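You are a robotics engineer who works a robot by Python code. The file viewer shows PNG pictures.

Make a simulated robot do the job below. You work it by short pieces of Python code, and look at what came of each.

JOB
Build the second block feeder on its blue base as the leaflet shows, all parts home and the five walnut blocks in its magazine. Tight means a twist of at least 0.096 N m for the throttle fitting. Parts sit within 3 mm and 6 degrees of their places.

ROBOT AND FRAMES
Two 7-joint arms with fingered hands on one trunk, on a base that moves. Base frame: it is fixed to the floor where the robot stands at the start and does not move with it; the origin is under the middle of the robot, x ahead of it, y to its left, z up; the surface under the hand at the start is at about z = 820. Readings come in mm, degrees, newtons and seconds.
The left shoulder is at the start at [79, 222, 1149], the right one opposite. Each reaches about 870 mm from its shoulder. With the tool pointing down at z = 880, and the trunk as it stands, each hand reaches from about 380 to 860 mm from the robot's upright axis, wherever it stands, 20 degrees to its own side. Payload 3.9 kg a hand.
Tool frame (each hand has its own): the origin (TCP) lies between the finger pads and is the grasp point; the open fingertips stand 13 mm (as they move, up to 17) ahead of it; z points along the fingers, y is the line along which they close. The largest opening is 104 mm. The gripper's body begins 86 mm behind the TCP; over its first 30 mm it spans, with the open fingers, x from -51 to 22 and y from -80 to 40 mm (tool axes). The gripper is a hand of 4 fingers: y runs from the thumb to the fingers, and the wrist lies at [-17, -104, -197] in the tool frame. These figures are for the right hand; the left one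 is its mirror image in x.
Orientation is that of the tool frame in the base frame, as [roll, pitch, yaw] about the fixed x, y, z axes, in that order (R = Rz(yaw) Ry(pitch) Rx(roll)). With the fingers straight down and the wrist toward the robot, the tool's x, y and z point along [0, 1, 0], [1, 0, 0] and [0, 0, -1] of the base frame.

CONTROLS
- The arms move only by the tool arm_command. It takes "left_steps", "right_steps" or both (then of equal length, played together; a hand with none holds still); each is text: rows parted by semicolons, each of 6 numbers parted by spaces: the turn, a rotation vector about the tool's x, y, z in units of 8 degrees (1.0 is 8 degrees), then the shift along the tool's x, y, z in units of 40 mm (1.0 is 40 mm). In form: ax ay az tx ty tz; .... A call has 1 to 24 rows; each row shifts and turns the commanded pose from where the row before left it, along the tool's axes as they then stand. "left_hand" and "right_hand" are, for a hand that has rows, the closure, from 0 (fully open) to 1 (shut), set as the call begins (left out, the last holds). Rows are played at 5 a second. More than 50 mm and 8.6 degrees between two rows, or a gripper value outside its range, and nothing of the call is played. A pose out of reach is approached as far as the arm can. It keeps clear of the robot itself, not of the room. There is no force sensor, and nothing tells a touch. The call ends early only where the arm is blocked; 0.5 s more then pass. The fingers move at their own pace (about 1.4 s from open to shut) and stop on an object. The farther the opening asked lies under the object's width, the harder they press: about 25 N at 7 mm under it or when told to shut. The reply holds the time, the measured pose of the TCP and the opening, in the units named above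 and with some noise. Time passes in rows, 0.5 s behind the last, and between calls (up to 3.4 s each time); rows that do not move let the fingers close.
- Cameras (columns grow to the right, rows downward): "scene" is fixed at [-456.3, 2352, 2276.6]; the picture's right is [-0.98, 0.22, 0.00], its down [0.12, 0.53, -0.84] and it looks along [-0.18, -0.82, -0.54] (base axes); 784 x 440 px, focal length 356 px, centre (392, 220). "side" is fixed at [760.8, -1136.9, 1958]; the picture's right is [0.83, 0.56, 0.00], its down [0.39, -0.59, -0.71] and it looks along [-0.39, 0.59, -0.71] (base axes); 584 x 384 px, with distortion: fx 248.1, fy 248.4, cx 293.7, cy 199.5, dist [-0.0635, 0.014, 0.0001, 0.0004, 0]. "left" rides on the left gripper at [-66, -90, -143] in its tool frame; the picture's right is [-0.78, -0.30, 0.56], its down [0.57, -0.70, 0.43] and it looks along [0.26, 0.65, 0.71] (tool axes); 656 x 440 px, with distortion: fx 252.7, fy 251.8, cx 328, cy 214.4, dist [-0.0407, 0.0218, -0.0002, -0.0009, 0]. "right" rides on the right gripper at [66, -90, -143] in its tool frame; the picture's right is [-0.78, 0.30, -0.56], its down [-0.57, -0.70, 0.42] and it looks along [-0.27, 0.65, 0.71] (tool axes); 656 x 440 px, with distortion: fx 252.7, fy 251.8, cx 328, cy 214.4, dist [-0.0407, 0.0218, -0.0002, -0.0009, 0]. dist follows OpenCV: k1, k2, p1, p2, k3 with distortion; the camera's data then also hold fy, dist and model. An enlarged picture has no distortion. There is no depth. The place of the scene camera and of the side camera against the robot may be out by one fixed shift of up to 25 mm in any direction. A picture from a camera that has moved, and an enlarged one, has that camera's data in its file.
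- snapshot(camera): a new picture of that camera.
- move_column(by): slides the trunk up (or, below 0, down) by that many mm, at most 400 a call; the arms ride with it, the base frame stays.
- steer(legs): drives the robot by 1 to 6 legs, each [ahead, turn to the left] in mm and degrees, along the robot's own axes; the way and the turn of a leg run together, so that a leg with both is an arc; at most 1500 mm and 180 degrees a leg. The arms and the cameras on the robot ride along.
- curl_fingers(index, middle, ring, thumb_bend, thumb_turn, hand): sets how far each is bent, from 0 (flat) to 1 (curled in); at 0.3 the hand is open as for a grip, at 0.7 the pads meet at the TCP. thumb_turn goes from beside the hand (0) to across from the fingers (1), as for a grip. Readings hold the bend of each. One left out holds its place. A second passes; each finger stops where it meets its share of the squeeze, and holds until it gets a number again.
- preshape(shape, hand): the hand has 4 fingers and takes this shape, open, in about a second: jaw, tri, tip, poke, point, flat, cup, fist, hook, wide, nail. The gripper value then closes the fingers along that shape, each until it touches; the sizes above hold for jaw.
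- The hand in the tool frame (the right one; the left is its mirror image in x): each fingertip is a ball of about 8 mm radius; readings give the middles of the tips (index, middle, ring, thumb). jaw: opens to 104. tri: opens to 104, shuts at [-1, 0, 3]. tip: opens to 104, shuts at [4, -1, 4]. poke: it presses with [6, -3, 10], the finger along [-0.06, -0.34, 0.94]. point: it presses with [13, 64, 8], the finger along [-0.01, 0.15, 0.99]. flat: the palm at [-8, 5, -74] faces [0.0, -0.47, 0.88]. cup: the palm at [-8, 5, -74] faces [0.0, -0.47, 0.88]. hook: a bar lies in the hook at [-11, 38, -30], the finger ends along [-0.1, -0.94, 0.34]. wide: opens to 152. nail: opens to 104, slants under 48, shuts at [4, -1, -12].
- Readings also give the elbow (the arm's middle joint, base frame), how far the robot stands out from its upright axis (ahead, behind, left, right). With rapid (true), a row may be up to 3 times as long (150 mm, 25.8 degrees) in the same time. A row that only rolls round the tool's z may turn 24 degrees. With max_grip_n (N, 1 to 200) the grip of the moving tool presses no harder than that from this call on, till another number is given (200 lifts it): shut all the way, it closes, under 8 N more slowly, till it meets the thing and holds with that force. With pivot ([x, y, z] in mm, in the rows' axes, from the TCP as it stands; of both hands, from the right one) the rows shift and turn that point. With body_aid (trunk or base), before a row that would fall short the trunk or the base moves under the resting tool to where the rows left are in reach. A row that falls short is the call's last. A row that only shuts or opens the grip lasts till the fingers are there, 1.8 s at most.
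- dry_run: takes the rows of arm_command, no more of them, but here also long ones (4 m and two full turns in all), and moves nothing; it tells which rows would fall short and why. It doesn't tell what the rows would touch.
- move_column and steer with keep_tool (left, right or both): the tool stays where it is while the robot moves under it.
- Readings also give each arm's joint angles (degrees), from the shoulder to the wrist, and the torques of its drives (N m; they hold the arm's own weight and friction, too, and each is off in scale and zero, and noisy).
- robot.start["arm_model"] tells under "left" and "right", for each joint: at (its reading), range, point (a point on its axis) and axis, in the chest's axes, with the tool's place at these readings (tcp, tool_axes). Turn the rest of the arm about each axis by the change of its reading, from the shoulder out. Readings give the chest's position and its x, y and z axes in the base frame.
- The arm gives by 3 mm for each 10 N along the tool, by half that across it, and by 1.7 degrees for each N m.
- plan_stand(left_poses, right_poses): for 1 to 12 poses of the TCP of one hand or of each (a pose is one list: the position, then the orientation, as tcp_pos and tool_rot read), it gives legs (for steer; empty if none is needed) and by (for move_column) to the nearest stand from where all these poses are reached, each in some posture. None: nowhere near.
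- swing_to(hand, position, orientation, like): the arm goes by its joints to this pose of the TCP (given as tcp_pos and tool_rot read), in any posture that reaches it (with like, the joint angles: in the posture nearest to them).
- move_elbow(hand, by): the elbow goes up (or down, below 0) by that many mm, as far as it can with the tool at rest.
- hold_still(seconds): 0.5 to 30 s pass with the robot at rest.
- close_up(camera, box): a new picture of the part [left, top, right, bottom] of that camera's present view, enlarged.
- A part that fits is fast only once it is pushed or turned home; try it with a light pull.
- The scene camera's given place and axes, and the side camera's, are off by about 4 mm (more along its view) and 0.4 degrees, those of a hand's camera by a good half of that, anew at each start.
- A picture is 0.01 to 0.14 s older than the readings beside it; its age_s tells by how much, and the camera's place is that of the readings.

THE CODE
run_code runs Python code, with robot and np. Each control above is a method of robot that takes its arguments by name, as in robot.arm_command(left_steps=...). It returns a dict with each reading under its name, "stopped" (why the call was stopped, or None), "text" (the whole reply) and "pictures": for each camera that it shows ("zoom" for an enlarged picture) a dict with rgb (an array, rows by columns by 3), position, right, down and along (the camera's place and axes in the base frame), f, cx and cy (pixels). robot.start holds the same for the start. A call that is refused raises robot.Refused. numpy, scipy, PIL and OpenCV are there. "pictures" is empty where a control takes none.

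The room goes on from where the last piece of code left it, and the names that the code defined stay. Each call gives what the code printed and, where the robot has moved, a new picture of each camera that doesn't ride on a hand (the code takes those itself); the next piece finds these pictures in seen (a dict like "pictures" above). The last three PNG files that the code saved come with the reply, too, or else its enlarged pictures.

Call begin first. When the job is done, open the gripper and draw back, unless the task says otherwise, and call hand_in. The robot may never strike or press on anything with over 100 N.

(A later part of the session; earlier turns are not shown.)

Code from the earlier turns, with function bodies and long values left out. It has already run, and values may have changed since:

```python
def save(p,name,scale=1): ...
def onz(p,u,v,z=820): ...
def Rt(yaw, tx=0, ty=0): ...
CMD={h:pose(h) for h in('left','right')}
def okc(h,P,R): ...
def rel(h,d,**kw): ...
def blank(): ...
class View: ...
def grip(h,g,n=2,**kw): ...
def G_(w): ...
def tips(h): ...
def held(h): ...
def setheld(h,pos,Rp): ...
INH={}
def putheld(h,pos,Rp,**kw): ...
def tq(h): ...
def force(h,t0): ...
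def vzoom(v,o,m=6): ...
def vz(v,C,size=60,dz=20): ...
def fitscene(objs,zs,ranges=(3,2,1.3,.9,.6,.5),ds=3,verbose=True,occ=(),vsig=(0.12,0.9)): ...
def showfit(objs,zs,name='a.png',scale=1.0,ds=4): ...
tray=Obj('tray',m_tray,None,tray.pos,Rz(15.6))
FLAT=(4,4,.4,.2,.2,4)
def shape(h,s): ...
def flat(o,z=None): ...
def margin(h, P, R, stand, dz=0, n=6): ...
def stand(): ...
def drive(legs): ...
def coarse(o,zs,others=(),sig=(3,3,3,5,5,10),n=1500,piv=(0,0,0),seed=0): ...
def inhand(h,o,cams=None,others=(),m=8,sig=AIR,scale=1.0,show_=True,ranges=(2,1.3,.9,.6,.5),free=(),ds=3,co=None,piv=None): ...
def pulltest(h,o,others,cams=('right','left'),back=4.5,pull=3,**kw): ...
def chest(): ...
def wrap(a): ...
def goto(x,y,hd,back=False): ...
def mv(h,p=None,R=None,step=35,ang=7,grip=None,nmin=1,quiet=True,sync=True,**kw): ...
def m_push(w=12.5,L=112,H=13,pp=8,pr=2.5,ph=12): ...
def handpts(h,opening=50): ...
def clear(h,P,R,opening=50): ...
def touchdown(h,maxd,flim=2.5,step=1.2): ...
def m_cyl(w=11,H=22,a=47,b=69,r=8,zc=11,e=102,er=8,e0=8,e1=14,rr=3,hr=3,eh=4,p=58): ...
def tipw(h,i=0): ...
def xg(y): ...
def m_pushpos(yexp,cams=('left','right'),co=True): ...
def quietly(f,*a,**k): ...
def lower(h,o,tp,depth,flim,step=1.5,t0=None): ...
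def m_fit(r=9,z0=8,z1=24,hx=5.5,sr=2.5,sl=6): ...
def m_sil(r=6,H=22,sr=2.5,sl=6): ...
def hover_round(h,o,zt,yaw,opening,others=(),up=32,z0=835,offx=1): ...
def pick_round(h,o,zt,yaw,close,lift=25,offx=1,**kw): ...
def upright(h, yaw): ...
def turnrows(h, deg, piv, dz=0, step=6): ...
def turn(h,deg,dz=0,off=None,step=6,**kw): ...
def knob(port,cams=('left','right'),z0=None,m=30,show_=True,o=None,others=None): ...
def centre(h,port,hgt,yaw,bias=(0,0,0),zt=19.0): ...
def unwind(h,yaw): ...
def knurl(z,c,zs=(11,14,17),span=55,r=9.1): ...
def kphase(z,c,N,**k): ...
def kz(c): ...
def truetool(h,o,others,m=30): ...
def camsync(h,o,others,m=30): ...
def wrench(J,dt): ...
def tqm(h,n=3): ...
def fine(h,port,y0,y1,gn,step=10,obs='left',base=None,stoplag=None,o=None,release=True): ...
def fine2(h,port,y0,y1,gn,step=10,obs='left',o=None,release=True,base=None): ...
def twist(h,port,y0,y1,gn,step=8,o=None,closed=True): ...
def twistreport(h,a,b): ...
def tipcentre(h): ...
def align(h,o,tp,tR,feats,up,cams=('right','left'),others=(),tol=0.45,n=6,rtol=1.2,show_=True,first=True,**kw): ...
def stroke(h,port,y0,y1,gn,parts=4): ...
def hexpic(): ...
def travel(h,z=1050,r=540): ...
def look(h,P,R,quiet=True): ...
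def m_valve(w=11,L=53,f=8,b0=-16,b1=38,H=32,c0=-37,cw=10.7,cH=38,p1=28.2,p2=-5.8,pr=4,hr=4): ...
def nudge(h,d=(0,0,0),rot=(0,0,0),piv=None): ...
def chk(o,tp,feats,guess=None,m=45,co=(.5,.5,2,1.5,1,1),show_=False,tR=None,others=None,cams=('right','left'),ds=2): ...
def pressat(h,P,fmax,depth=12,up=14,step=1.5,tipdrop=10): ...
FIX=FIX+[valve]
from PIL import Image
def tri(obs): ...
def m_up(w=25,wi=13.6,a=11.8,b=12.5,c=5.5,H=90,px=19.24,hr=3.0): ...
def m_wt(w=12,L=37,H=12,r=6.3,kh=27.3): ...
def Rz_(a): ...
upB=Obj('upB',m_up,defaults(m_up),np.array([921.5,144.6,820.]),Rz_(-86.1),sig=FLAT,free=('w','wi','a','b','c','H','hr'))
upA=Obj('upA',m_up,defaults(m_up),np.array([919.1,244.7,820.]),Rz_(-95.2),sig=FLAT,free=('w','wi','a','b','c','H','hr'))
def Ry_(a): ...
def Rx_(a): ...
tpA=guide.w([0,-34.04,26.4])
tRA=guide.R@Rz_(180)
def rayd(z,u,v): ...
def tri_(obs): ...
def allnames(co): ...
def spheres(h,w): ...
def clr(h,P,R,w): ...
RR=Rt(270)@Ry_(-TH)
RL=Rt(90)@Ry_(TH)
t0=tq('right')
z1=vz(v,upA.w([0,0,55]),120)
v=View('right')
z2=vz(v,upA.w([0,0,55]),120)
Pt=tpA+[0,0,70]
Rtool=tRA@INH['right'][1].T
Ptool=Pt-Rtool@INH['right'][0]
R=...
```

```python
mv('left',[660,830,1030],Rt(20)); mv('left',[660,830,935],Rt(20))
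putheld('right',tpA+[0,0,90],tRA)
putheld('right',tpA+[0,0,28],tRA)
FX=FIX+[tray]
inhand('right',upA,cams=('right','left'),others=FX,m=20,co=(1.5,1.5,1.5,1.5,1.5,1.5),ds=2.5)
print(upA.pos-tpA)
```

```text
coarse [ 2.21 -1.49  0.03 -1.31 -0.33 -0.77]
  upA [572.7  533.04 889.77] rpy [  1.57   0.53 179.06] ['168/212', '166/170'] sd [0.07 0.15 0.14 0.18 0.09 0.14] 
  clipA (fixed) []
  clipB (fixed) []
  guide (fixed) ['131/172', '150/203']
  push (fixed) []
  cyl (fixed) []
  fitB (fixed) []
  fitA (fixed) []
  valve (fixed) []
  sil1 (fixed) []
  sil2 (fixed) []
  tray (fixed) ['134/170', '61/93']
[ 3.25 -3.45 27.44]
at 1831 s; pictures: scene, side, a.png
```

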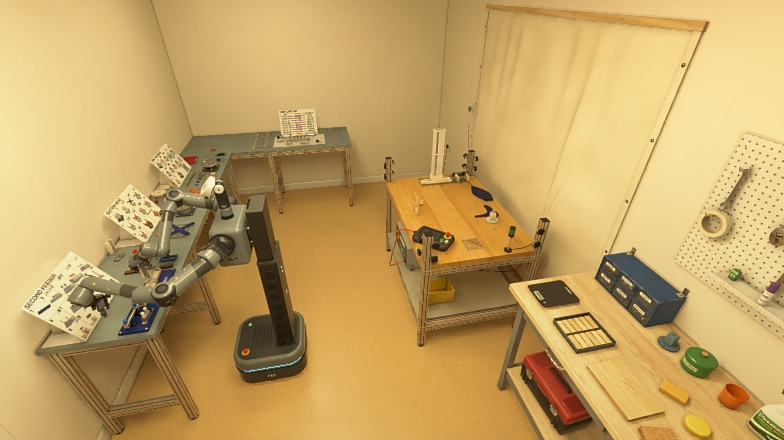

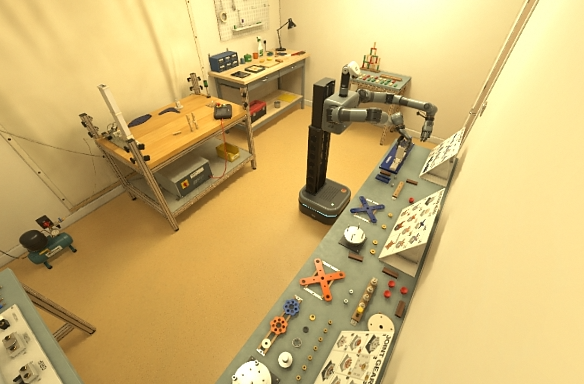

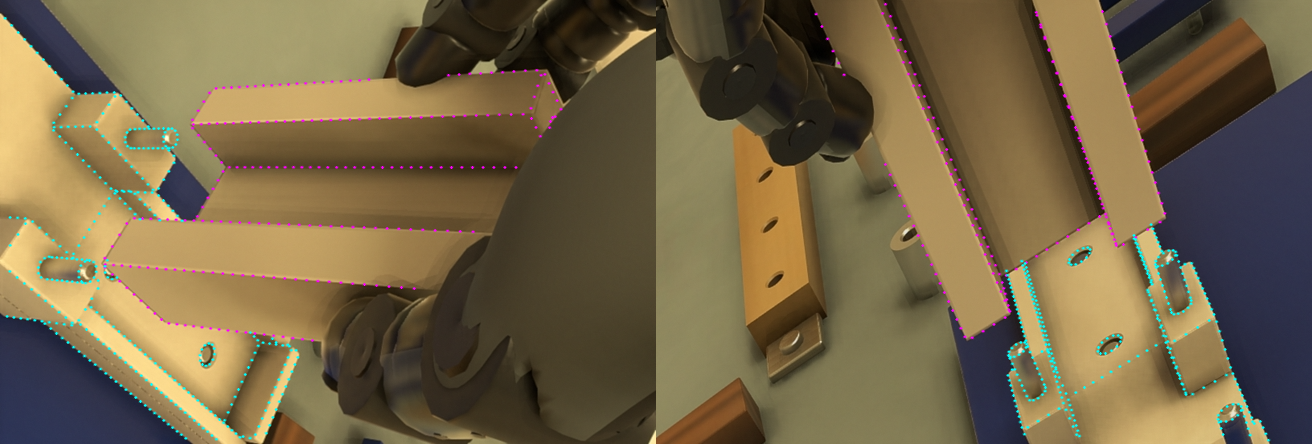

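```python
UF=[(19.24,0,0),(-19.24,0,0)]
KU=dict(m=20,ds=2.5)
align('right',upA,tpA,tRA,UF,16,others=FX,tol=0.4,rtol=0.7,**KU)
t0=lower('right',upA,tpA,22,9,step=1.5)
upA.pos,upA.R=held('right')
chk(upA,tpA,UF,m=20,co=(.7,.7,2,1.0,1,.5),show_=True,tR=tRA,others=FX,ds=2.5)
```

```text
align 0 [[-1.44, -1.67, 17.94], [-1.44, -1.98, 17.52]] rot [-0.22  0.62 -0.46] ['159/210', '172/190']
 align 1 [[-0.66, -0.3, 17.05], [-0.66, -0.53, 16.69]] rot [-0.13  0.53 -0.35] ['161/207', '191/195']
 align 2 [[-0.14, -0.52, 16.59], [-0.14, -0.47, 16.19]] rot [-0.14  0.59  0.08] ['170/210', '191/201']
 align 3 [[0.02, -0.1, 16.96], [0.02, 0.42, 16.7]] rot [0.41 0.4  0.78] ['168/208', '154/196']
 align 4 [[-0.09, -0.26, 16.62], [-0.09, -0.14, 16.28]] rot [0.06 0.5  0.18] ['168/207', '184/199']
height,lag,Fz: [(14.9, 0.2, 0.0), (13.4, 0.8, 0.3), (11.9, -0.0, 0.1), (10.4, 0.8, 0.6), (8.9, 1.8, 0.6), (7.4, 2.0, 0.9), (5.9, 2.2, -0.8), (4.4, 1.8, 0.4), (2.9, 2.2, 0.7), (1.4, 2.1, 0.9), (-0.1, 1.4, -1.7), (-1.6, 2.7, -3.7), (-3.1, 4.0, -6.9), (-4.6, 4.9, -8.5), (-6.1, 6.0, -12.1)] Fxy [1.3 2.8]
errs [[0.08, 0.69, 0.81], [0.08, 0.69, 0.66]] rpy [  0.49  -0.16 179.69]
at 1849 s; pictures: scene, side, a.png
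```

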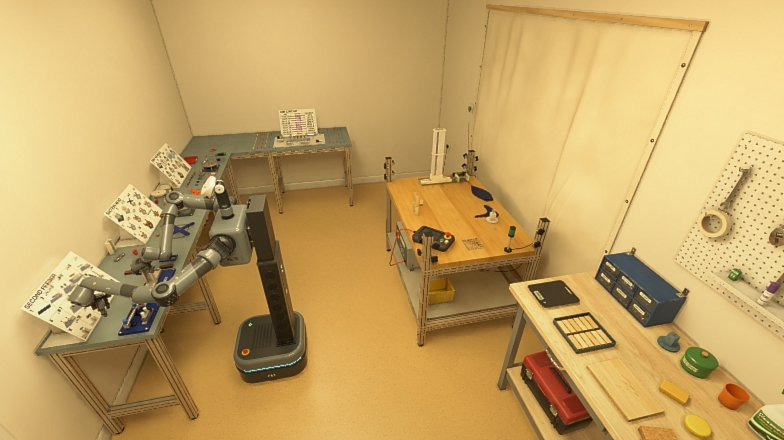

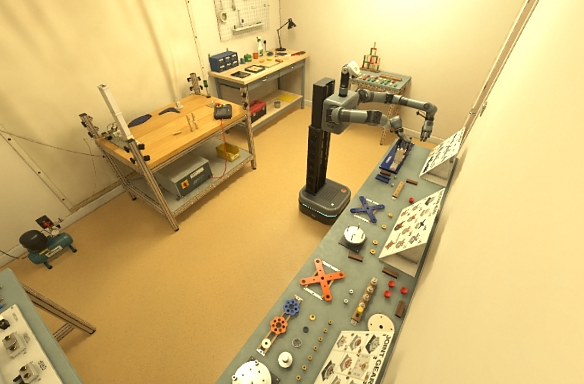

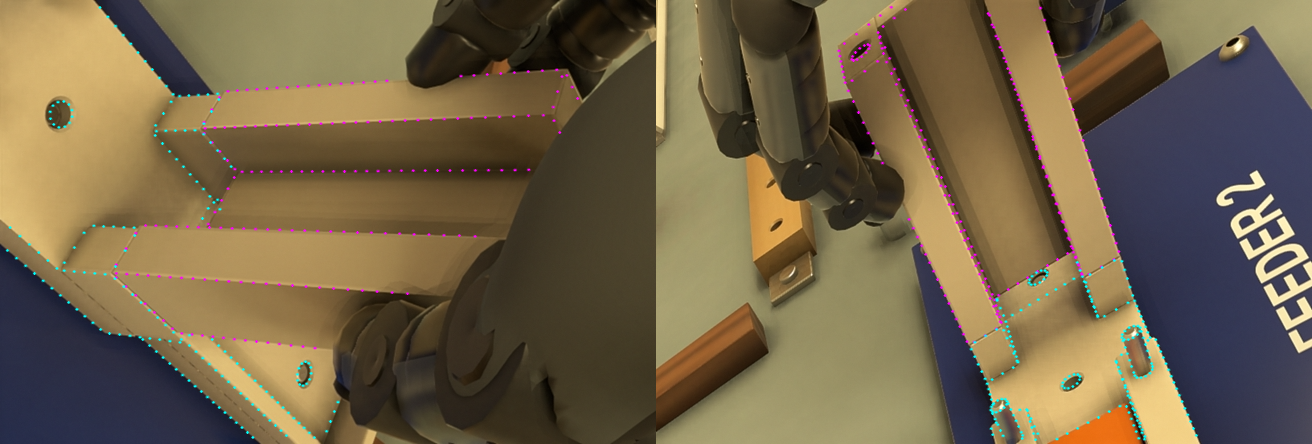

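```python
zs=[]
def seam(h,C,size=60):
    v=View(h); return vz(v,C,size,dz=5)
zs.append(seam('right',tpA+[0,8,0]))
for i in range(3):
    rel('right',[0,0,-1.5],sync=False); print(force('right',t0))
zs.append(seam('right',tpA+[0,8,0]))
Image.fromarray(np.hstack([z['rgb'] for z in zs])).save('b.png')
chk(upA,tpA,UF,m=20,co=(.3,.3,.5,.3,.3,.3),show_=False,tR=tRA,others=FX,ds=2.5)
r=pulltest('right',upA,FX,back=9.5,pull=3.5,**KU); print(r)
```

```text
right loc ['L0', 'L1'] [ 0.01 -0.    0.    0.06 -0.09 -0.24] rms 0.01
[  1.43   2.82 -13.06]
[  2.03   3.64 -15.62]
[  1.38   4.08 -17.51]
right loc ['L0', 'L1'] [ 0.    0.02 -0.04 -0.3  -0.14 -0.06] rms 0.01
errs [[0.12, 0.75, 0.86], [0.12, 0.69, 0.7]] rpy [  0.65  -0.18 179.59]
pull F [-0.6  -0.78 -0.04] err [0.98 1.43 1.18] part moved [ 0.26 -0.53  0.52]
0.5203515273689163
at 1855 s; pictures: scene, side, b.png
```

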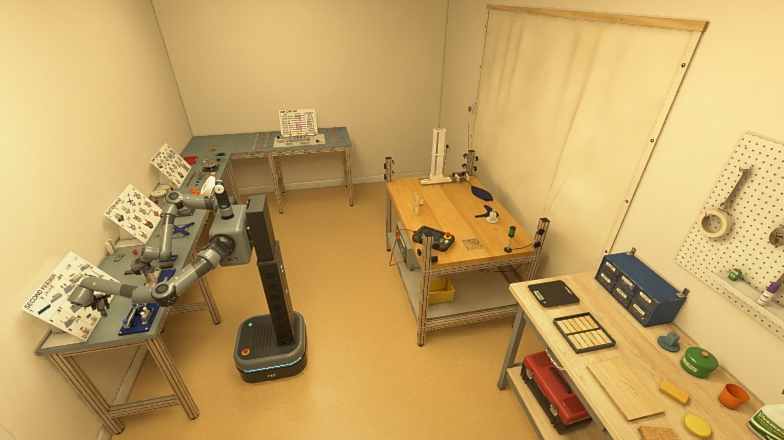

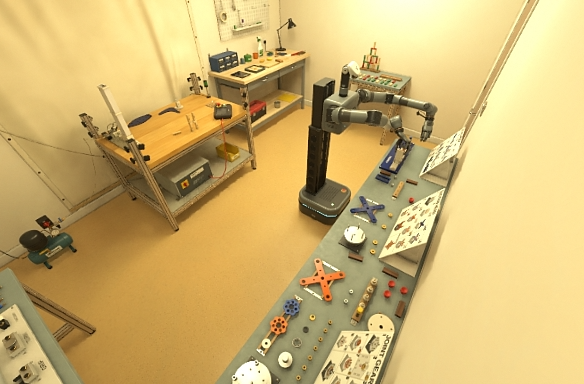

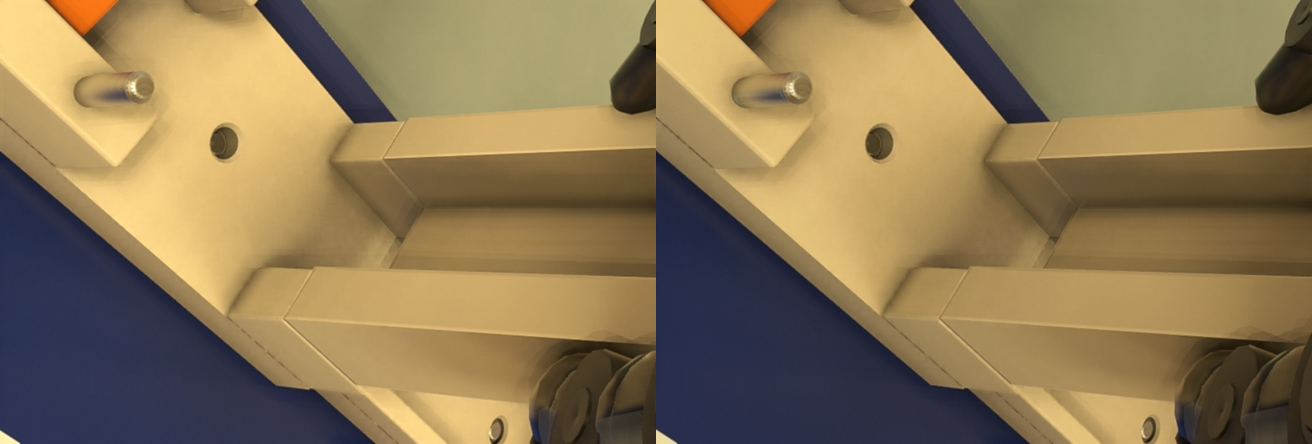

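```python
print(CMD['right'][0], force('right',t0))
zs=[]
for i in range(6):
    rel('right',[0,0,1.5],sync=False); F=force('right',t0)
    chk(upA,tpA,UF,m=20,co=(.3,.3,1,.3,.3,.3),show_=False,tR=tRA,others=FX,ds=2.5)
    print(i,F,CMD['right'][0][2])
    if F[2]>5 or (upA.pos-tpA)[2]>3: break
save(seam('right',tpA+[0,8,0]),'b.png')
```

```text
[569.02 540.17 928.42] [-0.43  0.18  0.41]
errs [[-0.37, 0.65, 2.84], [-0.37, 0.57, 2.6]] rpy [  0.67  -0.29 179.57]
0 [-1.16  0.23  1.41] 929.915873398465
errs [[-0.11, 0.55, 5.13], [-0.11, 0.37, 4.63]] rpy [  0.73  -0.69 179.41]
1 [-0.77 -0.04  0.66] 931.415873398465
right loc ['L0', 'L1'] [-0.03  0.    0.04 -0.1   1.27  1.09] rms 0.06
at 1857 s; pictures: scene, side, b.png
```

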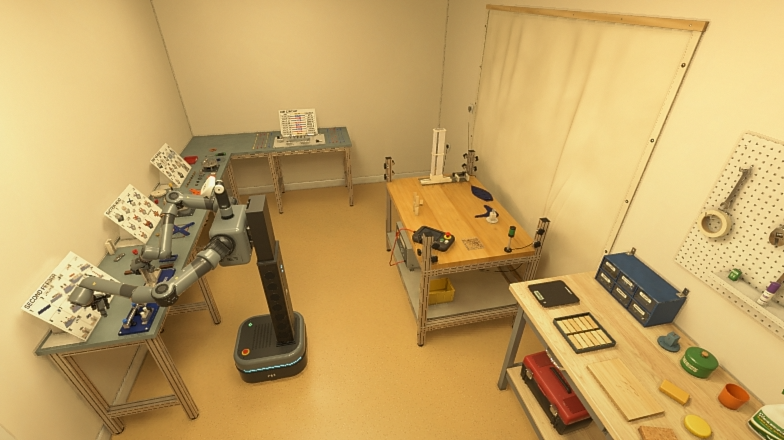

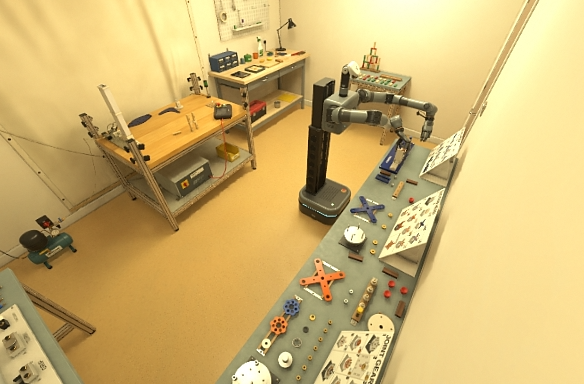

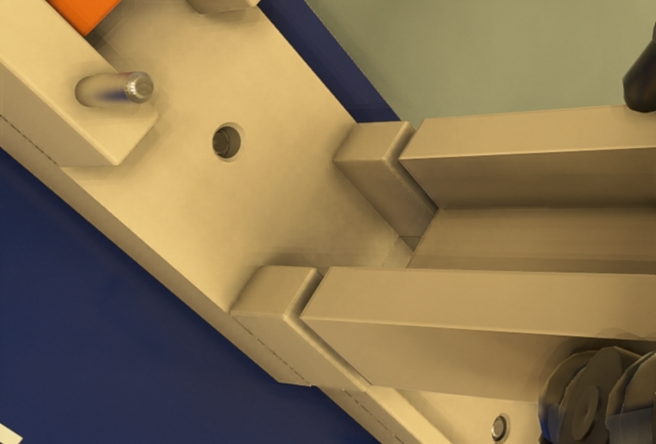

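```python
for i in range(6):
    rel('right',[0,0,-1.5],sync=False); F=force('right',t0)
    if F[2]<-4: break
print(F)
rel('right',[0,0,1],sync=False)
GP=(CMD['right'][0].copy(),CMD['right'][1].copy())
grip('right',G_(68),3)
upA.pos=tpA.copy(); upA.R=tRA.copy()
chk(upA,tpA,UF,m=20,co=(.3,.3,.5,.3,.3,.3),show_=False,tR=tRA,others=FX,ds=2.5)
save(seam('right',tpA+[0,8,0],40),'b.png')
rel('right',[0,0,60],step=15)
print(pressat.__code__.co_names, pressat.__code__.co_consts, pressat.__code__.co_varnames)
```

```text
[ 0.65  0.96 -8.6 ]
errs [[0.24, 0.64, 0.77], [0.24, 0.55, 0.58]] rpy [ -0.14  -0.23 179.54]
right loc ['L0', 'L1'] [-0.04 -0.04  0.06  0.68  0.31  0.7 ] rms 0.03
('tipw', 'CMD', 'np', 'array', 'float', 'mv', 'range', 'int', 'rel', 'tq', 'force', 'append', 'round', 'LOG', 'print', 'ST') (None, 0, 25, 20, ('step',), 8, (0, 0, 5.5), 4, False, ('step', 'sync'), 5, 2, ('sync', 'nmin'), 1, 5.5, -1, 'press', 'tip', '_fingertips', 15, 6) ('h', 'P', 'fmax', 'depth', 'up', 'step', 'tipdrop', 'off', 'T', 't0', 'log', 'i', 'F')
at 1865 s; pictures: scene, side, b.png
```

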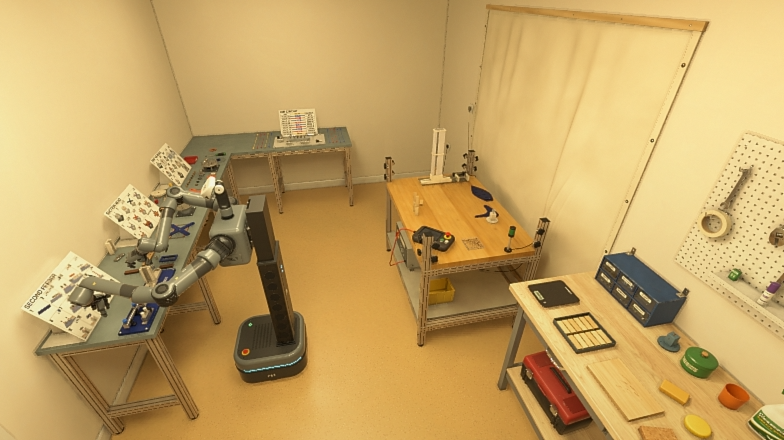

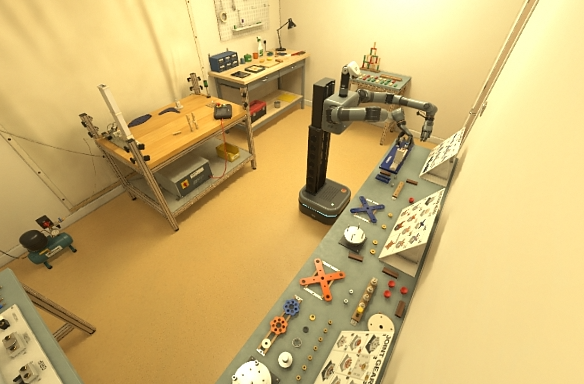

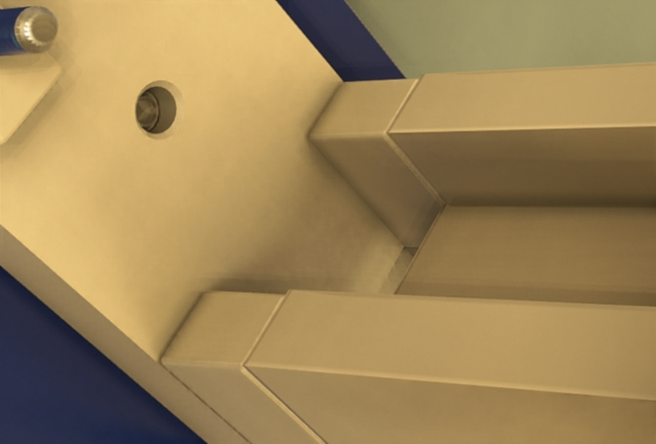

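```python
rel('right',[0,0,20])
mv('right',tpA+[0,0,89+50],Rt(90))
shape('right','poke')
for sx in (1,-1):
    P=tpA+tRA@np.array([sx*19.24,6.5,89])
    pressat('right',P,30,depth=16)
chk(upA,tpA,UF,m=20,co=(.3,.3,.5,.3,.3,.3),show_=True,tR=tRA,others=FX,ds=2.5)
```

```text
press [(4.0, 0.7, 0.0), (2.5, -0.4, 0.8), (1.0, -1.2, -1.8), (-0.5, -0.1, -0.8), (-2.0, -0.5, -0.4), (-3.5, 1.3, -4.9), (-5.0, 3.8, -10.3), (-6.5, 9.0, -17.1), (-8.0, 9.6, -21.5), (-9.5, 9.1, -21.9), (-11.0, 10.6, -21.4), (-12.5, 8.4, -20.3), (-14.0, 11.2, -24.5), (-15.5, 12.0, -25.9)] tip [6.3, -11.2, -2.4]
press [(4.0, -1.4, 0.0), (2.5, -1.7, -0.5), (1.0, -0.5, 0.2), (-0.5, -0.4, -2.0), (-2.0, 0.7, -4.9), (-3.5, 1.7, -8.3), (-5.0, 3.4, -9.9), (-6.5, 5.1, -12.8), (-8.0, 6.4, -14.0), (-9.5, 7.7, -18.7), (-11.0, 9.3, -21.7), (-12.5, 10.8, -22.8), (-14.0, 13.1, -26.7), (-15.5, 14.6, -30.7)] tip [6.9, -0.5, 3.7]
errs [[0.0, 0.63, 1.05], [-0.0, 0.35, 0.97]] rpy [  0.24  -0.06 179.27]
at 1902 s; pictures: scene, side, a.png
```

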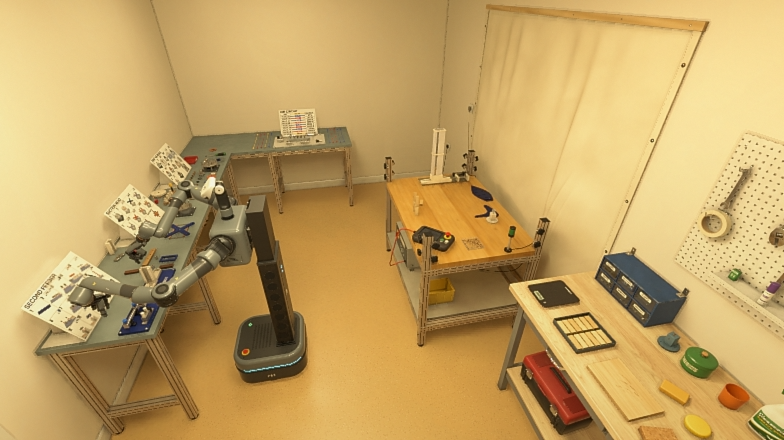

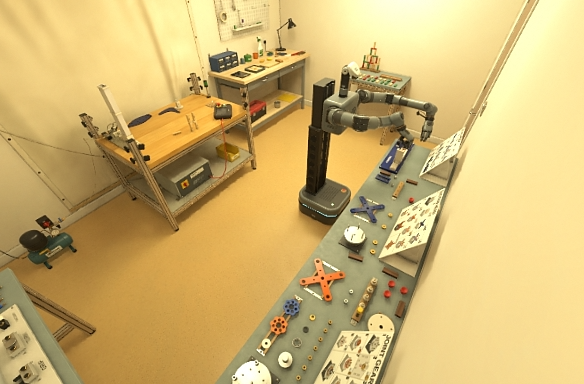

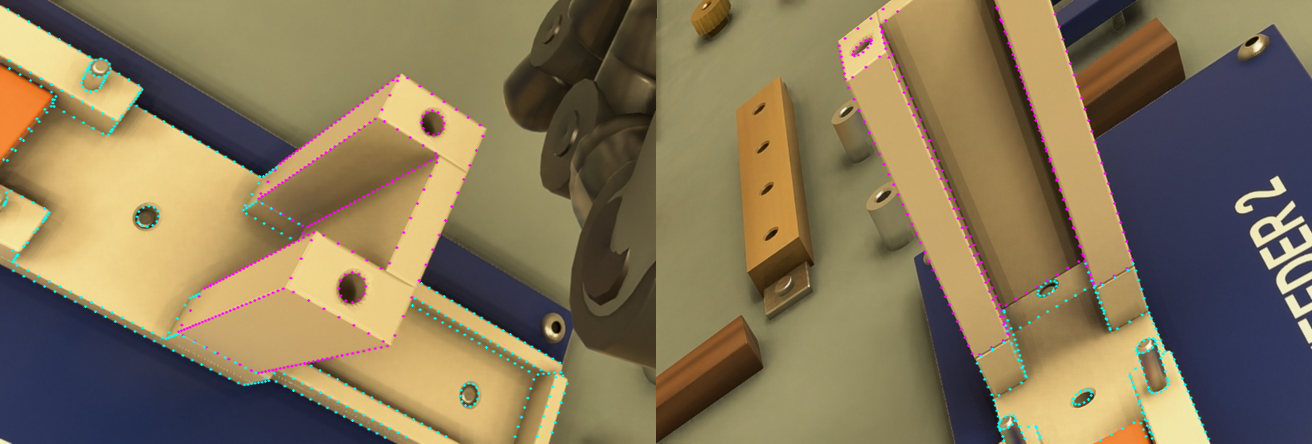

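```python
zz=[vzoom(View(h),upA,20) for h in ('right','left')]
upA.free=('H','a','b','c','w','wi'); upA.sig=(.5,.5,.5,.3,.3,.3)
fitscene([upA]+FX,zz,verbose=False); print(upA.pos-tpA,{k:round(float(x),2) for k,x in upA.par.items()})
upA.free=(); UP=dict(upA.par); upB.par=dict(UP)
rel('right',[0,0,25])
shape('right','tri'); grip('right',G_(68),1)
mv('right',GP[0]+[0,0,60],GP[1])
mv('right',GP[0]+[0,0,2],GP[1],step=12)
grip('right',G_(54),2); grip('right',G_(41),4); tips('right')
t0=tq('right')
for i in range(4):
    rel('right',[0,0,1.3],sync=False); F=force('right',t0)
    chk(upA,tpA,UF,m=20,co=(.3,.3,1,.3,.3,.3),show_=False,tR=tRA,others=FX,ds=2.5)
    print(i,F)
    if F[2]>5 or (upA.pos-tpA)[2]>2.5: break
save(seam('right',tpA+[0,8,0]),'b.png')
```

```text
right loc ['L0', 'L1'] [-0.02  0.03  0.04 -0.37 -0.33 -0.57] rms 0.04
left loc ['L0', 'L1'] [-0.02  0.05  0.01 -0.69 -0.49  0.44] rms 0.05
[-0.02  0.39  0.34] {'w': 25.09, 'wi': 13.44, 'a': 11.87, 'b': 12.23, 'c': 4.58, 'H': 89.65, 'px': 19.24, 'hr': 2.75}
right w 44.1 [[10.2, 30.9, 4.7], [-10.6, 29.8, 4.2], [-30.1, -6.0, -62.8], [-0.4, -31.4, 3.2]] tq [17.35, 3.9, 8.88, -1.32, -1.28, -0.59, 0.03]
errs [[-0.18, 0.45, 0.47], [-0.18, 0.38, 0.8]] rpy [  0.3    0.55 179.59]
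0 [-1.59 -0.31  1.72]
errs [[-0.14, 0.52, 1.69], [-0.14, 0.58, 2.04]] rpy [  0.33   0.58 179.78]
1 [-0.83 -0.27  1.65]
errs [[-0.14, 0.06, 3.15], [-0.14, 0.15, 3.44]] rpy [ -0.01   0.48 179.82]
2 [-0.9  -0.38  1.64]
right loc ['L0', 'L1'] [-0.01 -0.01 -0.02  0.22 -1.39 -0.11] rms 0.03
at 1912 s; pictures: scene, side, b.png
```

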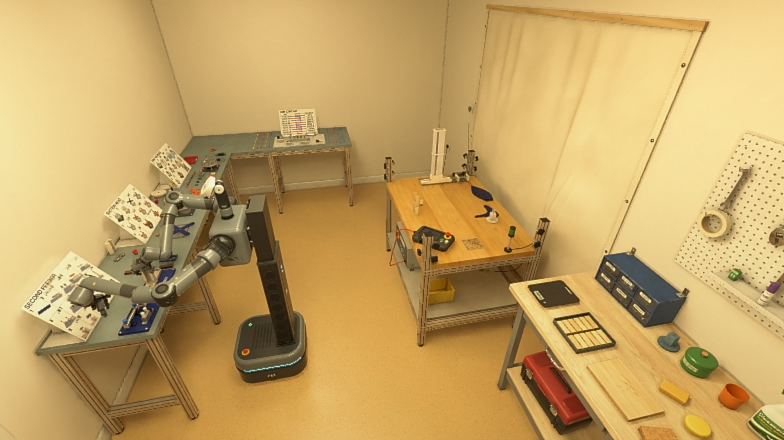

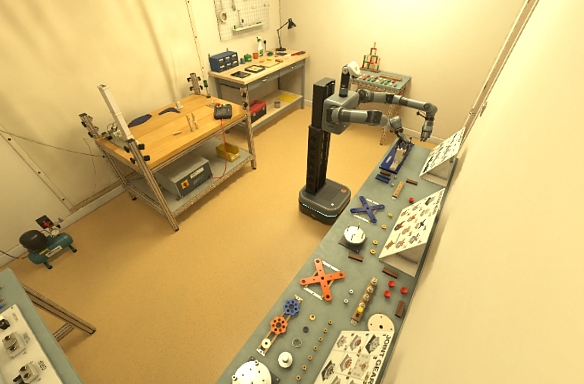

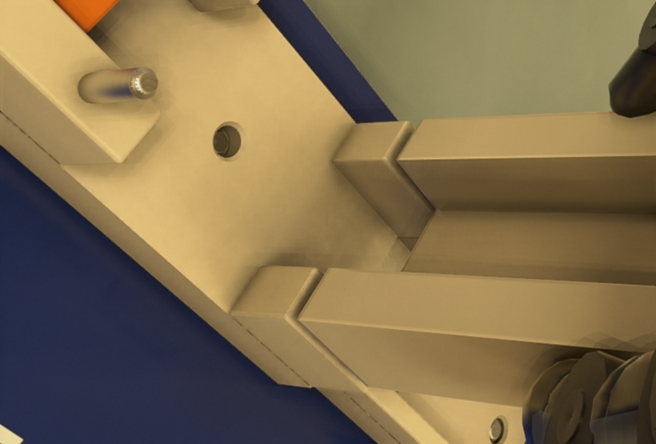

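```python
for i in range(7):
    rel('right',[0,0,-1.3],sync=False); F=force('right',t0)
    if F[2]<-5: break
print(F)
rel('right',[0,0,1],sync=False)
grip('right',G_(68),3)
upA.pos=tpA.copy(); upA.R=tRA.copy()
rel('right',[0,0,60],step=15)
chk(upA,tpA,UF,m=20,co=(.3,.3,.5,.3,.3,.3),show_=False,tR=tRA,others=FX,ds=2.5)
save(seam('right',tpA+[0,8,0],60),'b.png')
rel('right',[0,0,50])
travel('right'); rel('left',[0,0,80]); travel('left')
goto(150,100,0)
```

```text
[-2.08  1.12 -5.25]
errs [[-0.32, 0.36, 0.41], [-0.32, 0.57, 0.33]] rpy [   0.23   -0.06 -179.99]
right loc ['L0', 'L1'] [ 0.01 -0.04 -0.    0.72 -0.77 -0.52] rms 0.04
stand [ 15.6 539.6 -73.4] chest [13.4, 541.9, 1145.7] -73.12
stand [150.7  95.6 -73.2] chest [148.5, 97.6, 1145.9] -73.24
STOPPED stopped in leg 1: the robot was blocked (the scanner: something stands in the base's way); the commanded pose is now the measured one
stand [151.  101.  -47.5] chest [148.7, 97.1, 1145.9] -47.47
at 1938 s; pictures: scene, side, b.png
```

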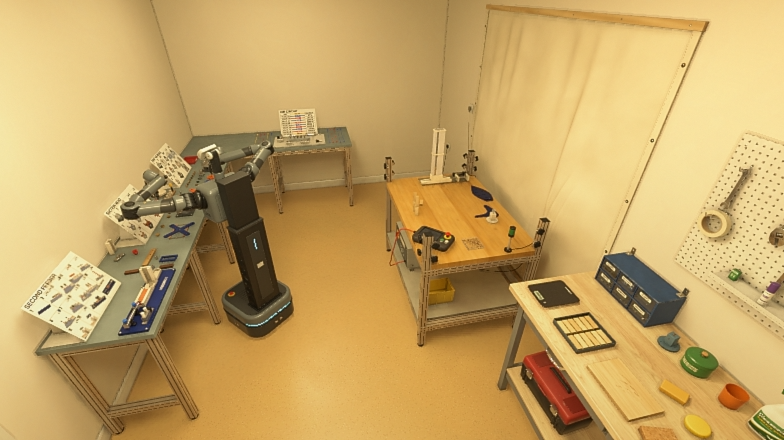

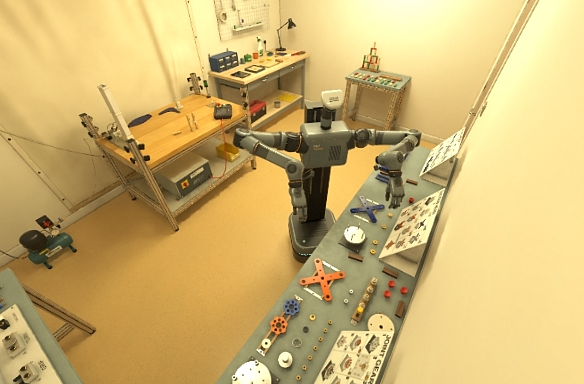

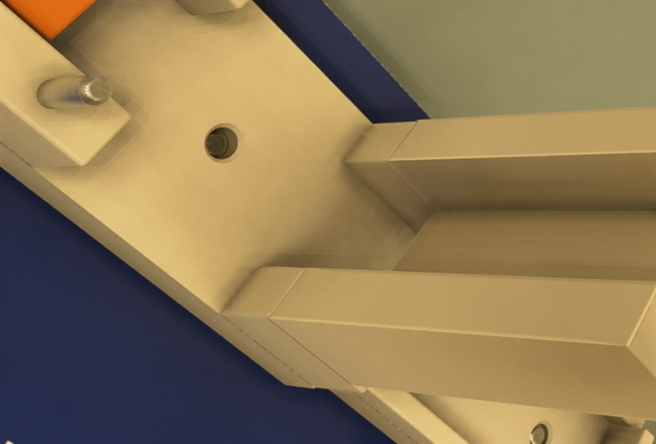

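```python
upA.fixed=True; upA.pos=tpA.copy(); upA.R=tRA.copy(); FIX.append(upA); FX=FIX+[tray]
P=upB.w([0,-1.5,69]); R=upB.R@RL
print([(s,margin('left',P,R,s)) for s in [(150,100,0),(120,100,0),(120,130,0),(100,100,0),(140,140,0)]])
drive([[-150,0]])
goto(40,110,0)
drive([[95,0]])
print(okc('left',P,R),okc.t[:80])
blank()
```

```text
[((150, 100, 0), (59, [78, 36, -77, 64, 99, -36, -59])), ((120, 100, 0), (43, [75, 25, -61, 45, 94, -45, -70])), ((120, 130, 0), (39, [77, 20, -62, 41, 93, -44, -69])), ((100, 100, 0), None), ((140, 140, 0), (51, [80, 28, -77, 55, 100, -36, -59]))]
stand [ 50.2 205.2 -47.6] chest [50.3, 203.7, 1146.9] -47.47
stand [ 48.8 207.3 -96.2] chest [48.0, 206.6, 1146.7] -96.21
stand [ 36.4 106.3 -96.4] chest [37.0, 113.8, 1146.2] -96.17
stand [ 39.8 113.5  -0.2] chest [38.4, 111.8, 1146.7] -0.35
stand [132.7 111.7  -0.8] chest [135.2, 110.9, 1145.3] -0.39
True every row is in reach
left fingertips at the last pose, as now bent (base frame)
at 1950 s; pictures: scene, side, x.png
```

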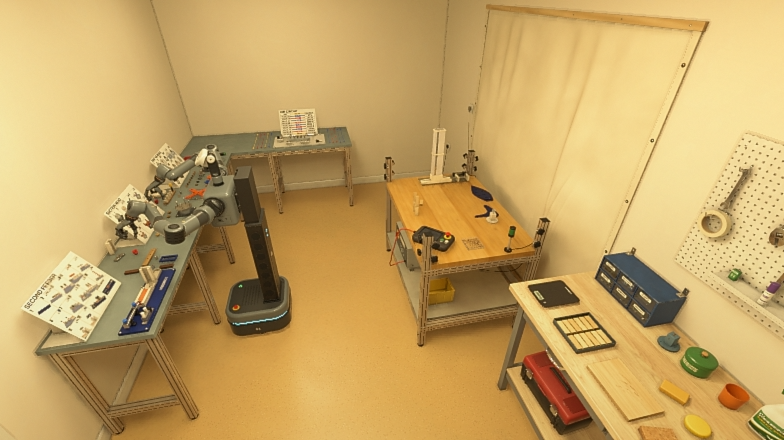

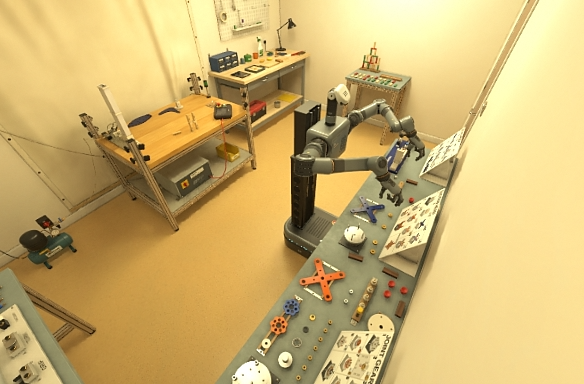

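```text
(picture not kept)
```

```python
shape('left','tri'); grip('left',G_(64),1)
R=upB.R@RL
mv('left',[700,290,1030],Rt(45))
mv('left',[760,250,1010],R)
mv('left',[880,235,955],R,step=25)
mv('left',[918,200,938],R,step=15)
robot.hold_still(seconds=0.5)
v=View('left'); z2=vzoom(v,upB,20)
upB.sig=FLAT; flat(upB,820)
coarse(upB,[z2],sig=(2,2,0.1,0.1,0.1,1))
fitscene([upB],[z2]); showfit([upB],[z2],'a.png',scale=1.3)
tips('left')
print(clr('left',upB.w([0,-1.5,69]),R,64),clr('left',upB.w([0,-1.5,117]),R,64))
save(robot.snapshot(camera='left')['pictures']['left'],'b.png',1.5)
```

```text
left no landmarks
  coarse [ 0.77 -0.37 -0.02 -0.03 -0.03  0.58]
  upB [923.76 143.01 819.8 ] rpy [  0.16  -0.22 -84.39] ['230/246'] sd [1.   1.01 0.37 0.12 0.12 0.17] 
left w 64.3 [[-9.9, 40.0, 3.7], [11.1, 40.1, 4.2], [29.9, -6.9, -54.4], [-0.8, -41.3, 2.6]] tq [21.0, 5.03, 6.98, 2.69, -0.75, 0.89, 0.27]
{'wall': (14, 1), 'S': (5, 23), 'L': (190, 25), 'bench': (50, 3)} {'wall': (14, 1), 'S': (7, 22), 'L': (196, 25), 'bench': (98, 3)}
at 1961 s; pictures: scene, side, a.png, b.png
```

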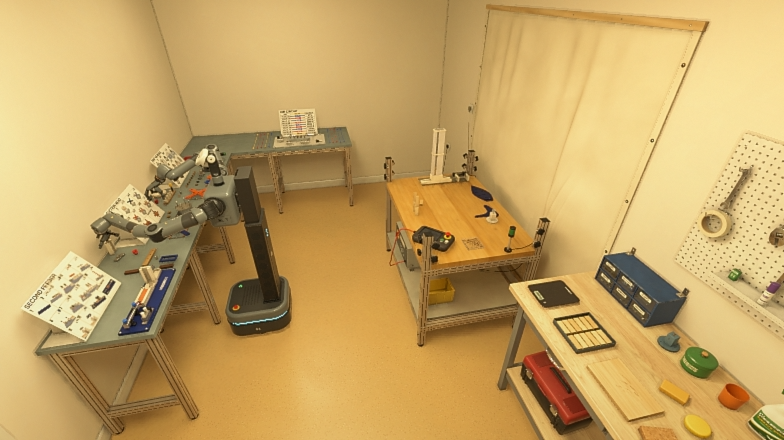

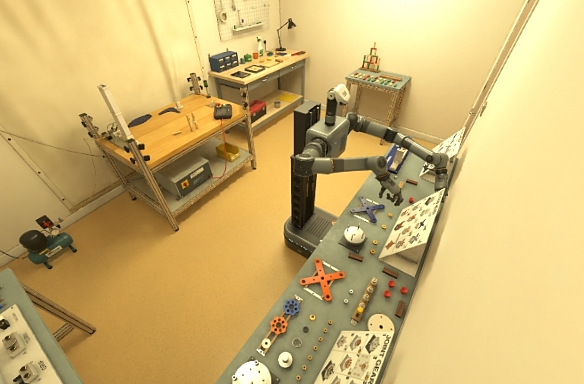

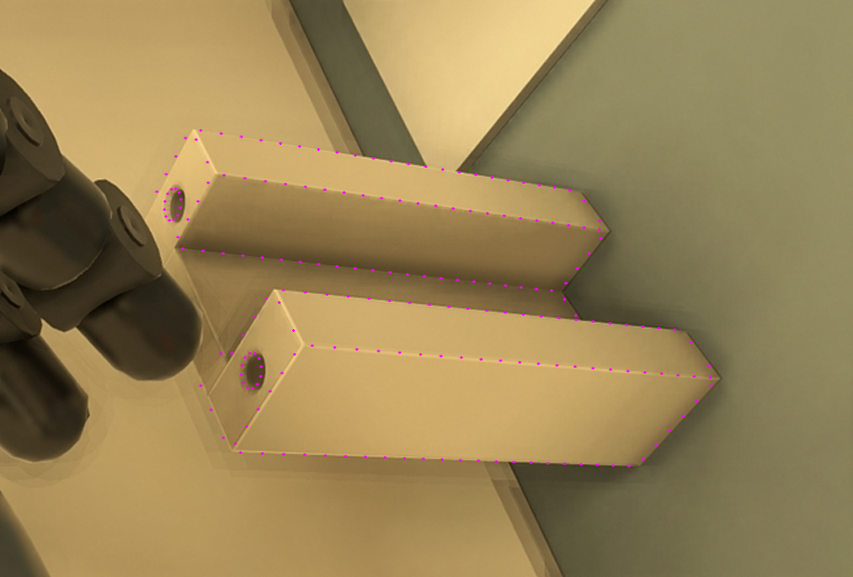

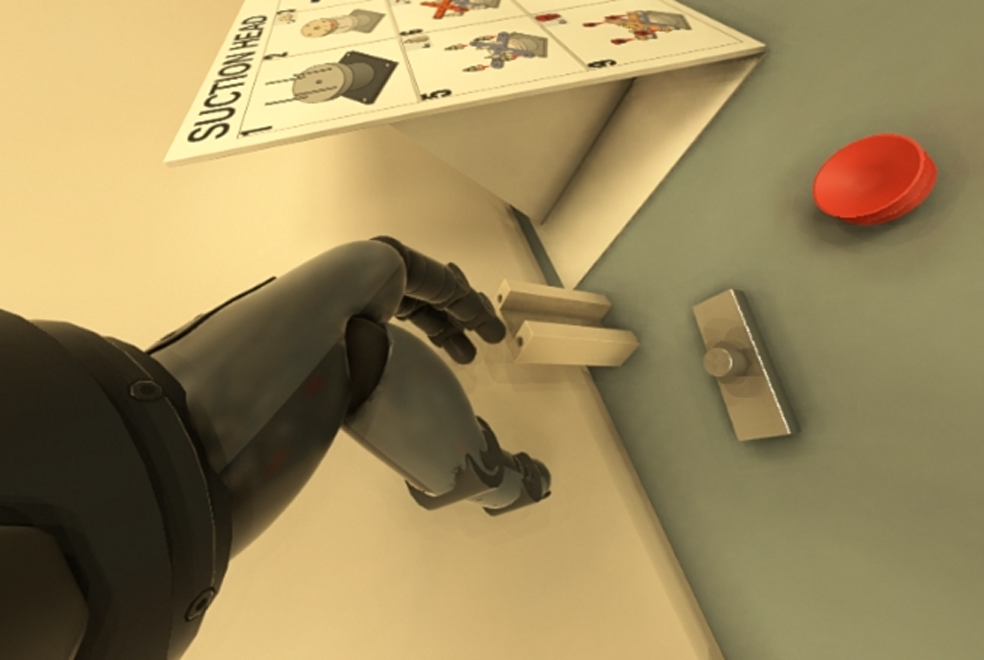

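```python
p=robot.snapshot(camera='left')['pictures']['left']
a=onz(p,545/1.5,225/1.5,823); b=onz(p,635/1.5,80/1.5,823); print(a,b,onz(p,568/1.5,287/1.5,823))
flat(upB,820); R=upB.R@RL
if max(a[1],b[1])<55:
    t0=tq('left')
    Pg=upB.w([0,-1.5,69]); Ph=upB.w([0,-1.5,117])
    P0=CMD['left'][0].copy()
    for s in np.linspace(0,1,7)[1:]:
        mv('left',P0+(Ph-P0)*s,R,step=10); F=force('left',t0); print(F)
        if np.linalg.norm(F)>5: break
    save(robot.snapshot(camera='left')['pictures']['left'],'b.png',1.5)
    v=View('left'); z2=vzoom(v,upB,20); fitscene([upB],[z2]); showfit([upB],[z2],'a.png')
```

```text
[931.46  13.53 823.  ] [800.81  11.16 823.  ] [941.15  85.7  823.  ]
[-0.63  0.1   0.42]
[-0.55  0.03  0.31]
[-0.16  0.03  0.3 ]
[ 0.12 -0.17 -0.26]
[ 0.29 -0.34 -0.36]
[-0.32 -0.26  0.06]
left no landmarks
  upB [921.67 143.91 819.95] rpy [  0.07  -0.15 -84.37] ['235/245'] sd [0.97 0.99 0.37 0.11 0.12 0.17]
at 1965 s; pictures: scene, side, b.png, a.png
```

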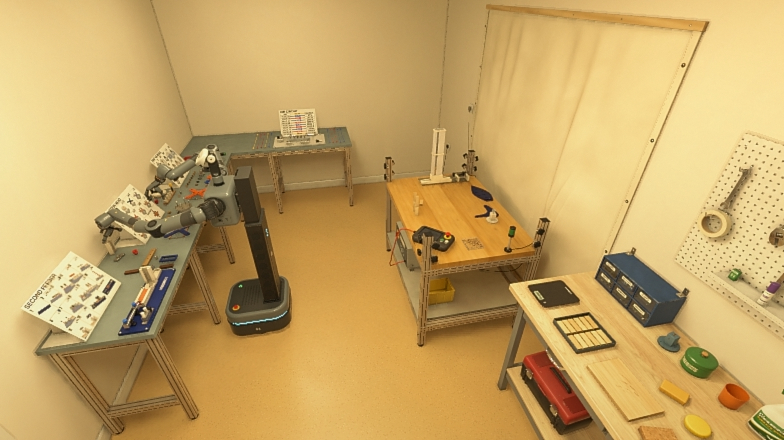

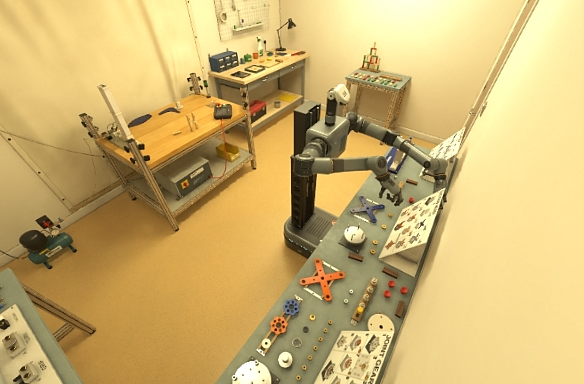

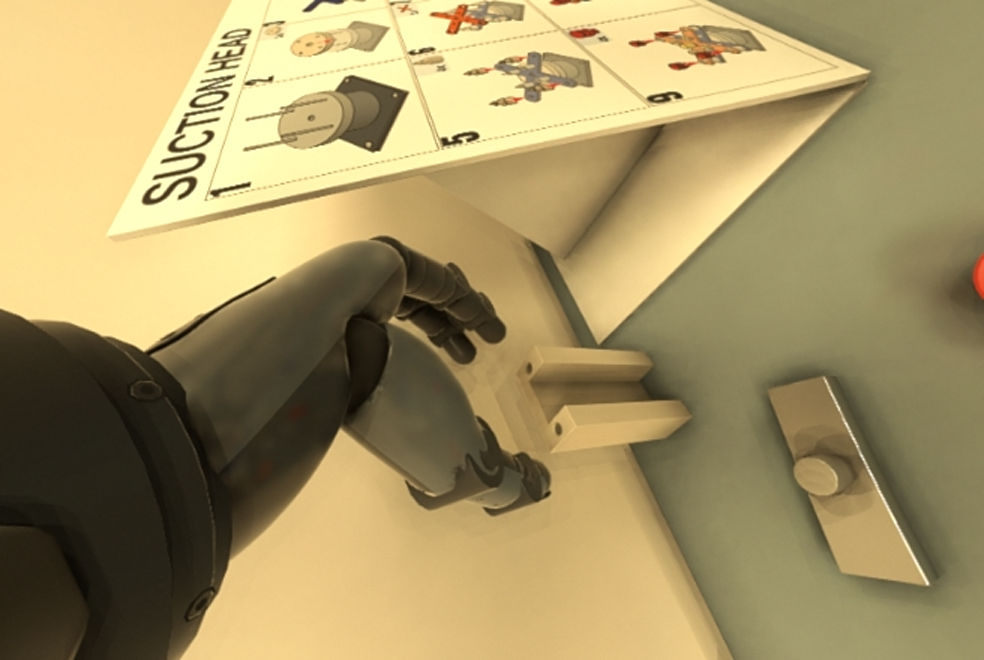

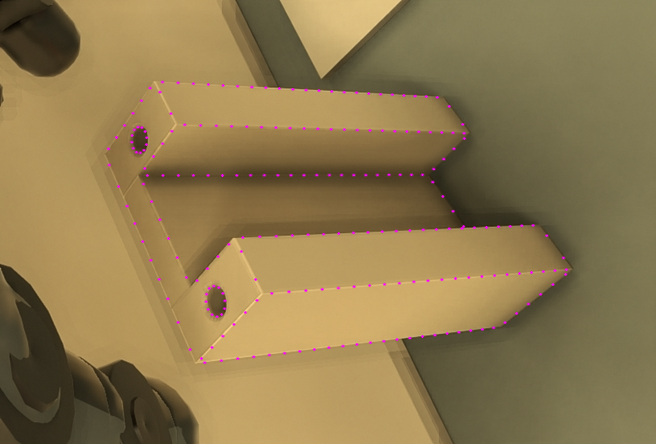

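```python
upB.pos[:2]=[922.4,143.6]; flat(upB,820); R=upB.R@RL
t0=tq('left')
for zz_ in (112,100,88,78,69):
    mv('left',upB.w([0,-1.5,zz_]),R,step=10); F=force('left',t0); print(F)
    assert np.linalg.norm(F)<5
v=View('left'); z1=vz(v,upB.w([0,0,55]),120)
fitscene([upB],[z1])
grip('left',G_(54),2); grip('left',G_(41),4); tips('left')
v=View('left'); z2=vz(v,upB.w([0,0,55]),120)
fitscene([upB],[z2])
setheld('left',upB.pos,upB.R)
rel('left',[0,0,12],step=6)
rel('left',[-3,60,15],step=15)
rel('left',[-5,30,30],step=15)
inhand('left',upB,cams=('left',),co=(1,1,1,2,2,2))
rel('left',[-120,20,40],step=25)
tips('left'); print(INH['left'])
```

```text
[-0.16  0.28 -0.13]
[-0.66  0.47  0.67]
[-0.18 -0.15  0.07]
[ 0.25  0.04 -0.57]
[ 0.21 -0.55 -0.69]
left no landmarks
  upB [922.41 144.49 819.86] rpy [  0.04   0.04 -84.27] ['160/184'] sd [0.96 0.97 0.37 0.13 0.15 0.23] 
left w 43.9 [[-10.3, 30.4, 3.8], [10.4, 29.8, 3.1], [29.7, -6.2, -62.0], [-0.3, -31.3, 3.4]] tq [21.99, 4.02, 6.37, 3.02, -0.68, 0.81, 0.2]
left no landmarks
  upB [922.35 144.41 819.76] rpy [  0.06   0.06 -84.13] ['141/162'] sd [0.96 0.97 0.37 0.13 0.15 0.22] 
  coarse [-0.11 -0.11  0.57  0.34  0.33 -0.23]
  upB [913.16 234.81 877.77] rpy [ -0.71   0.55 -84.32] ['151/159'] sd [0.94 0.96 0.93 0.2  0.25 0.21] 
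left w 43.9 [[-10.3, 30.4, 3.8], [10.4, 29.8, 3.1], [30.6, -5.3, -64.2], [-0.3, -31.3, 3.4]] tq [16.74, 5.48, 9.82, 0.69, -0.86, 0.84, 0.19]
(array([-33.67,  -1.47,  59.42]), array([[-0.  ,  0.86,  0.51],
       [ 1.  , -0.  ,  0.01],
       [ 0.01,  0.51, -0.86]]))
at 1977 s; pictures: scene, side, a.png
```

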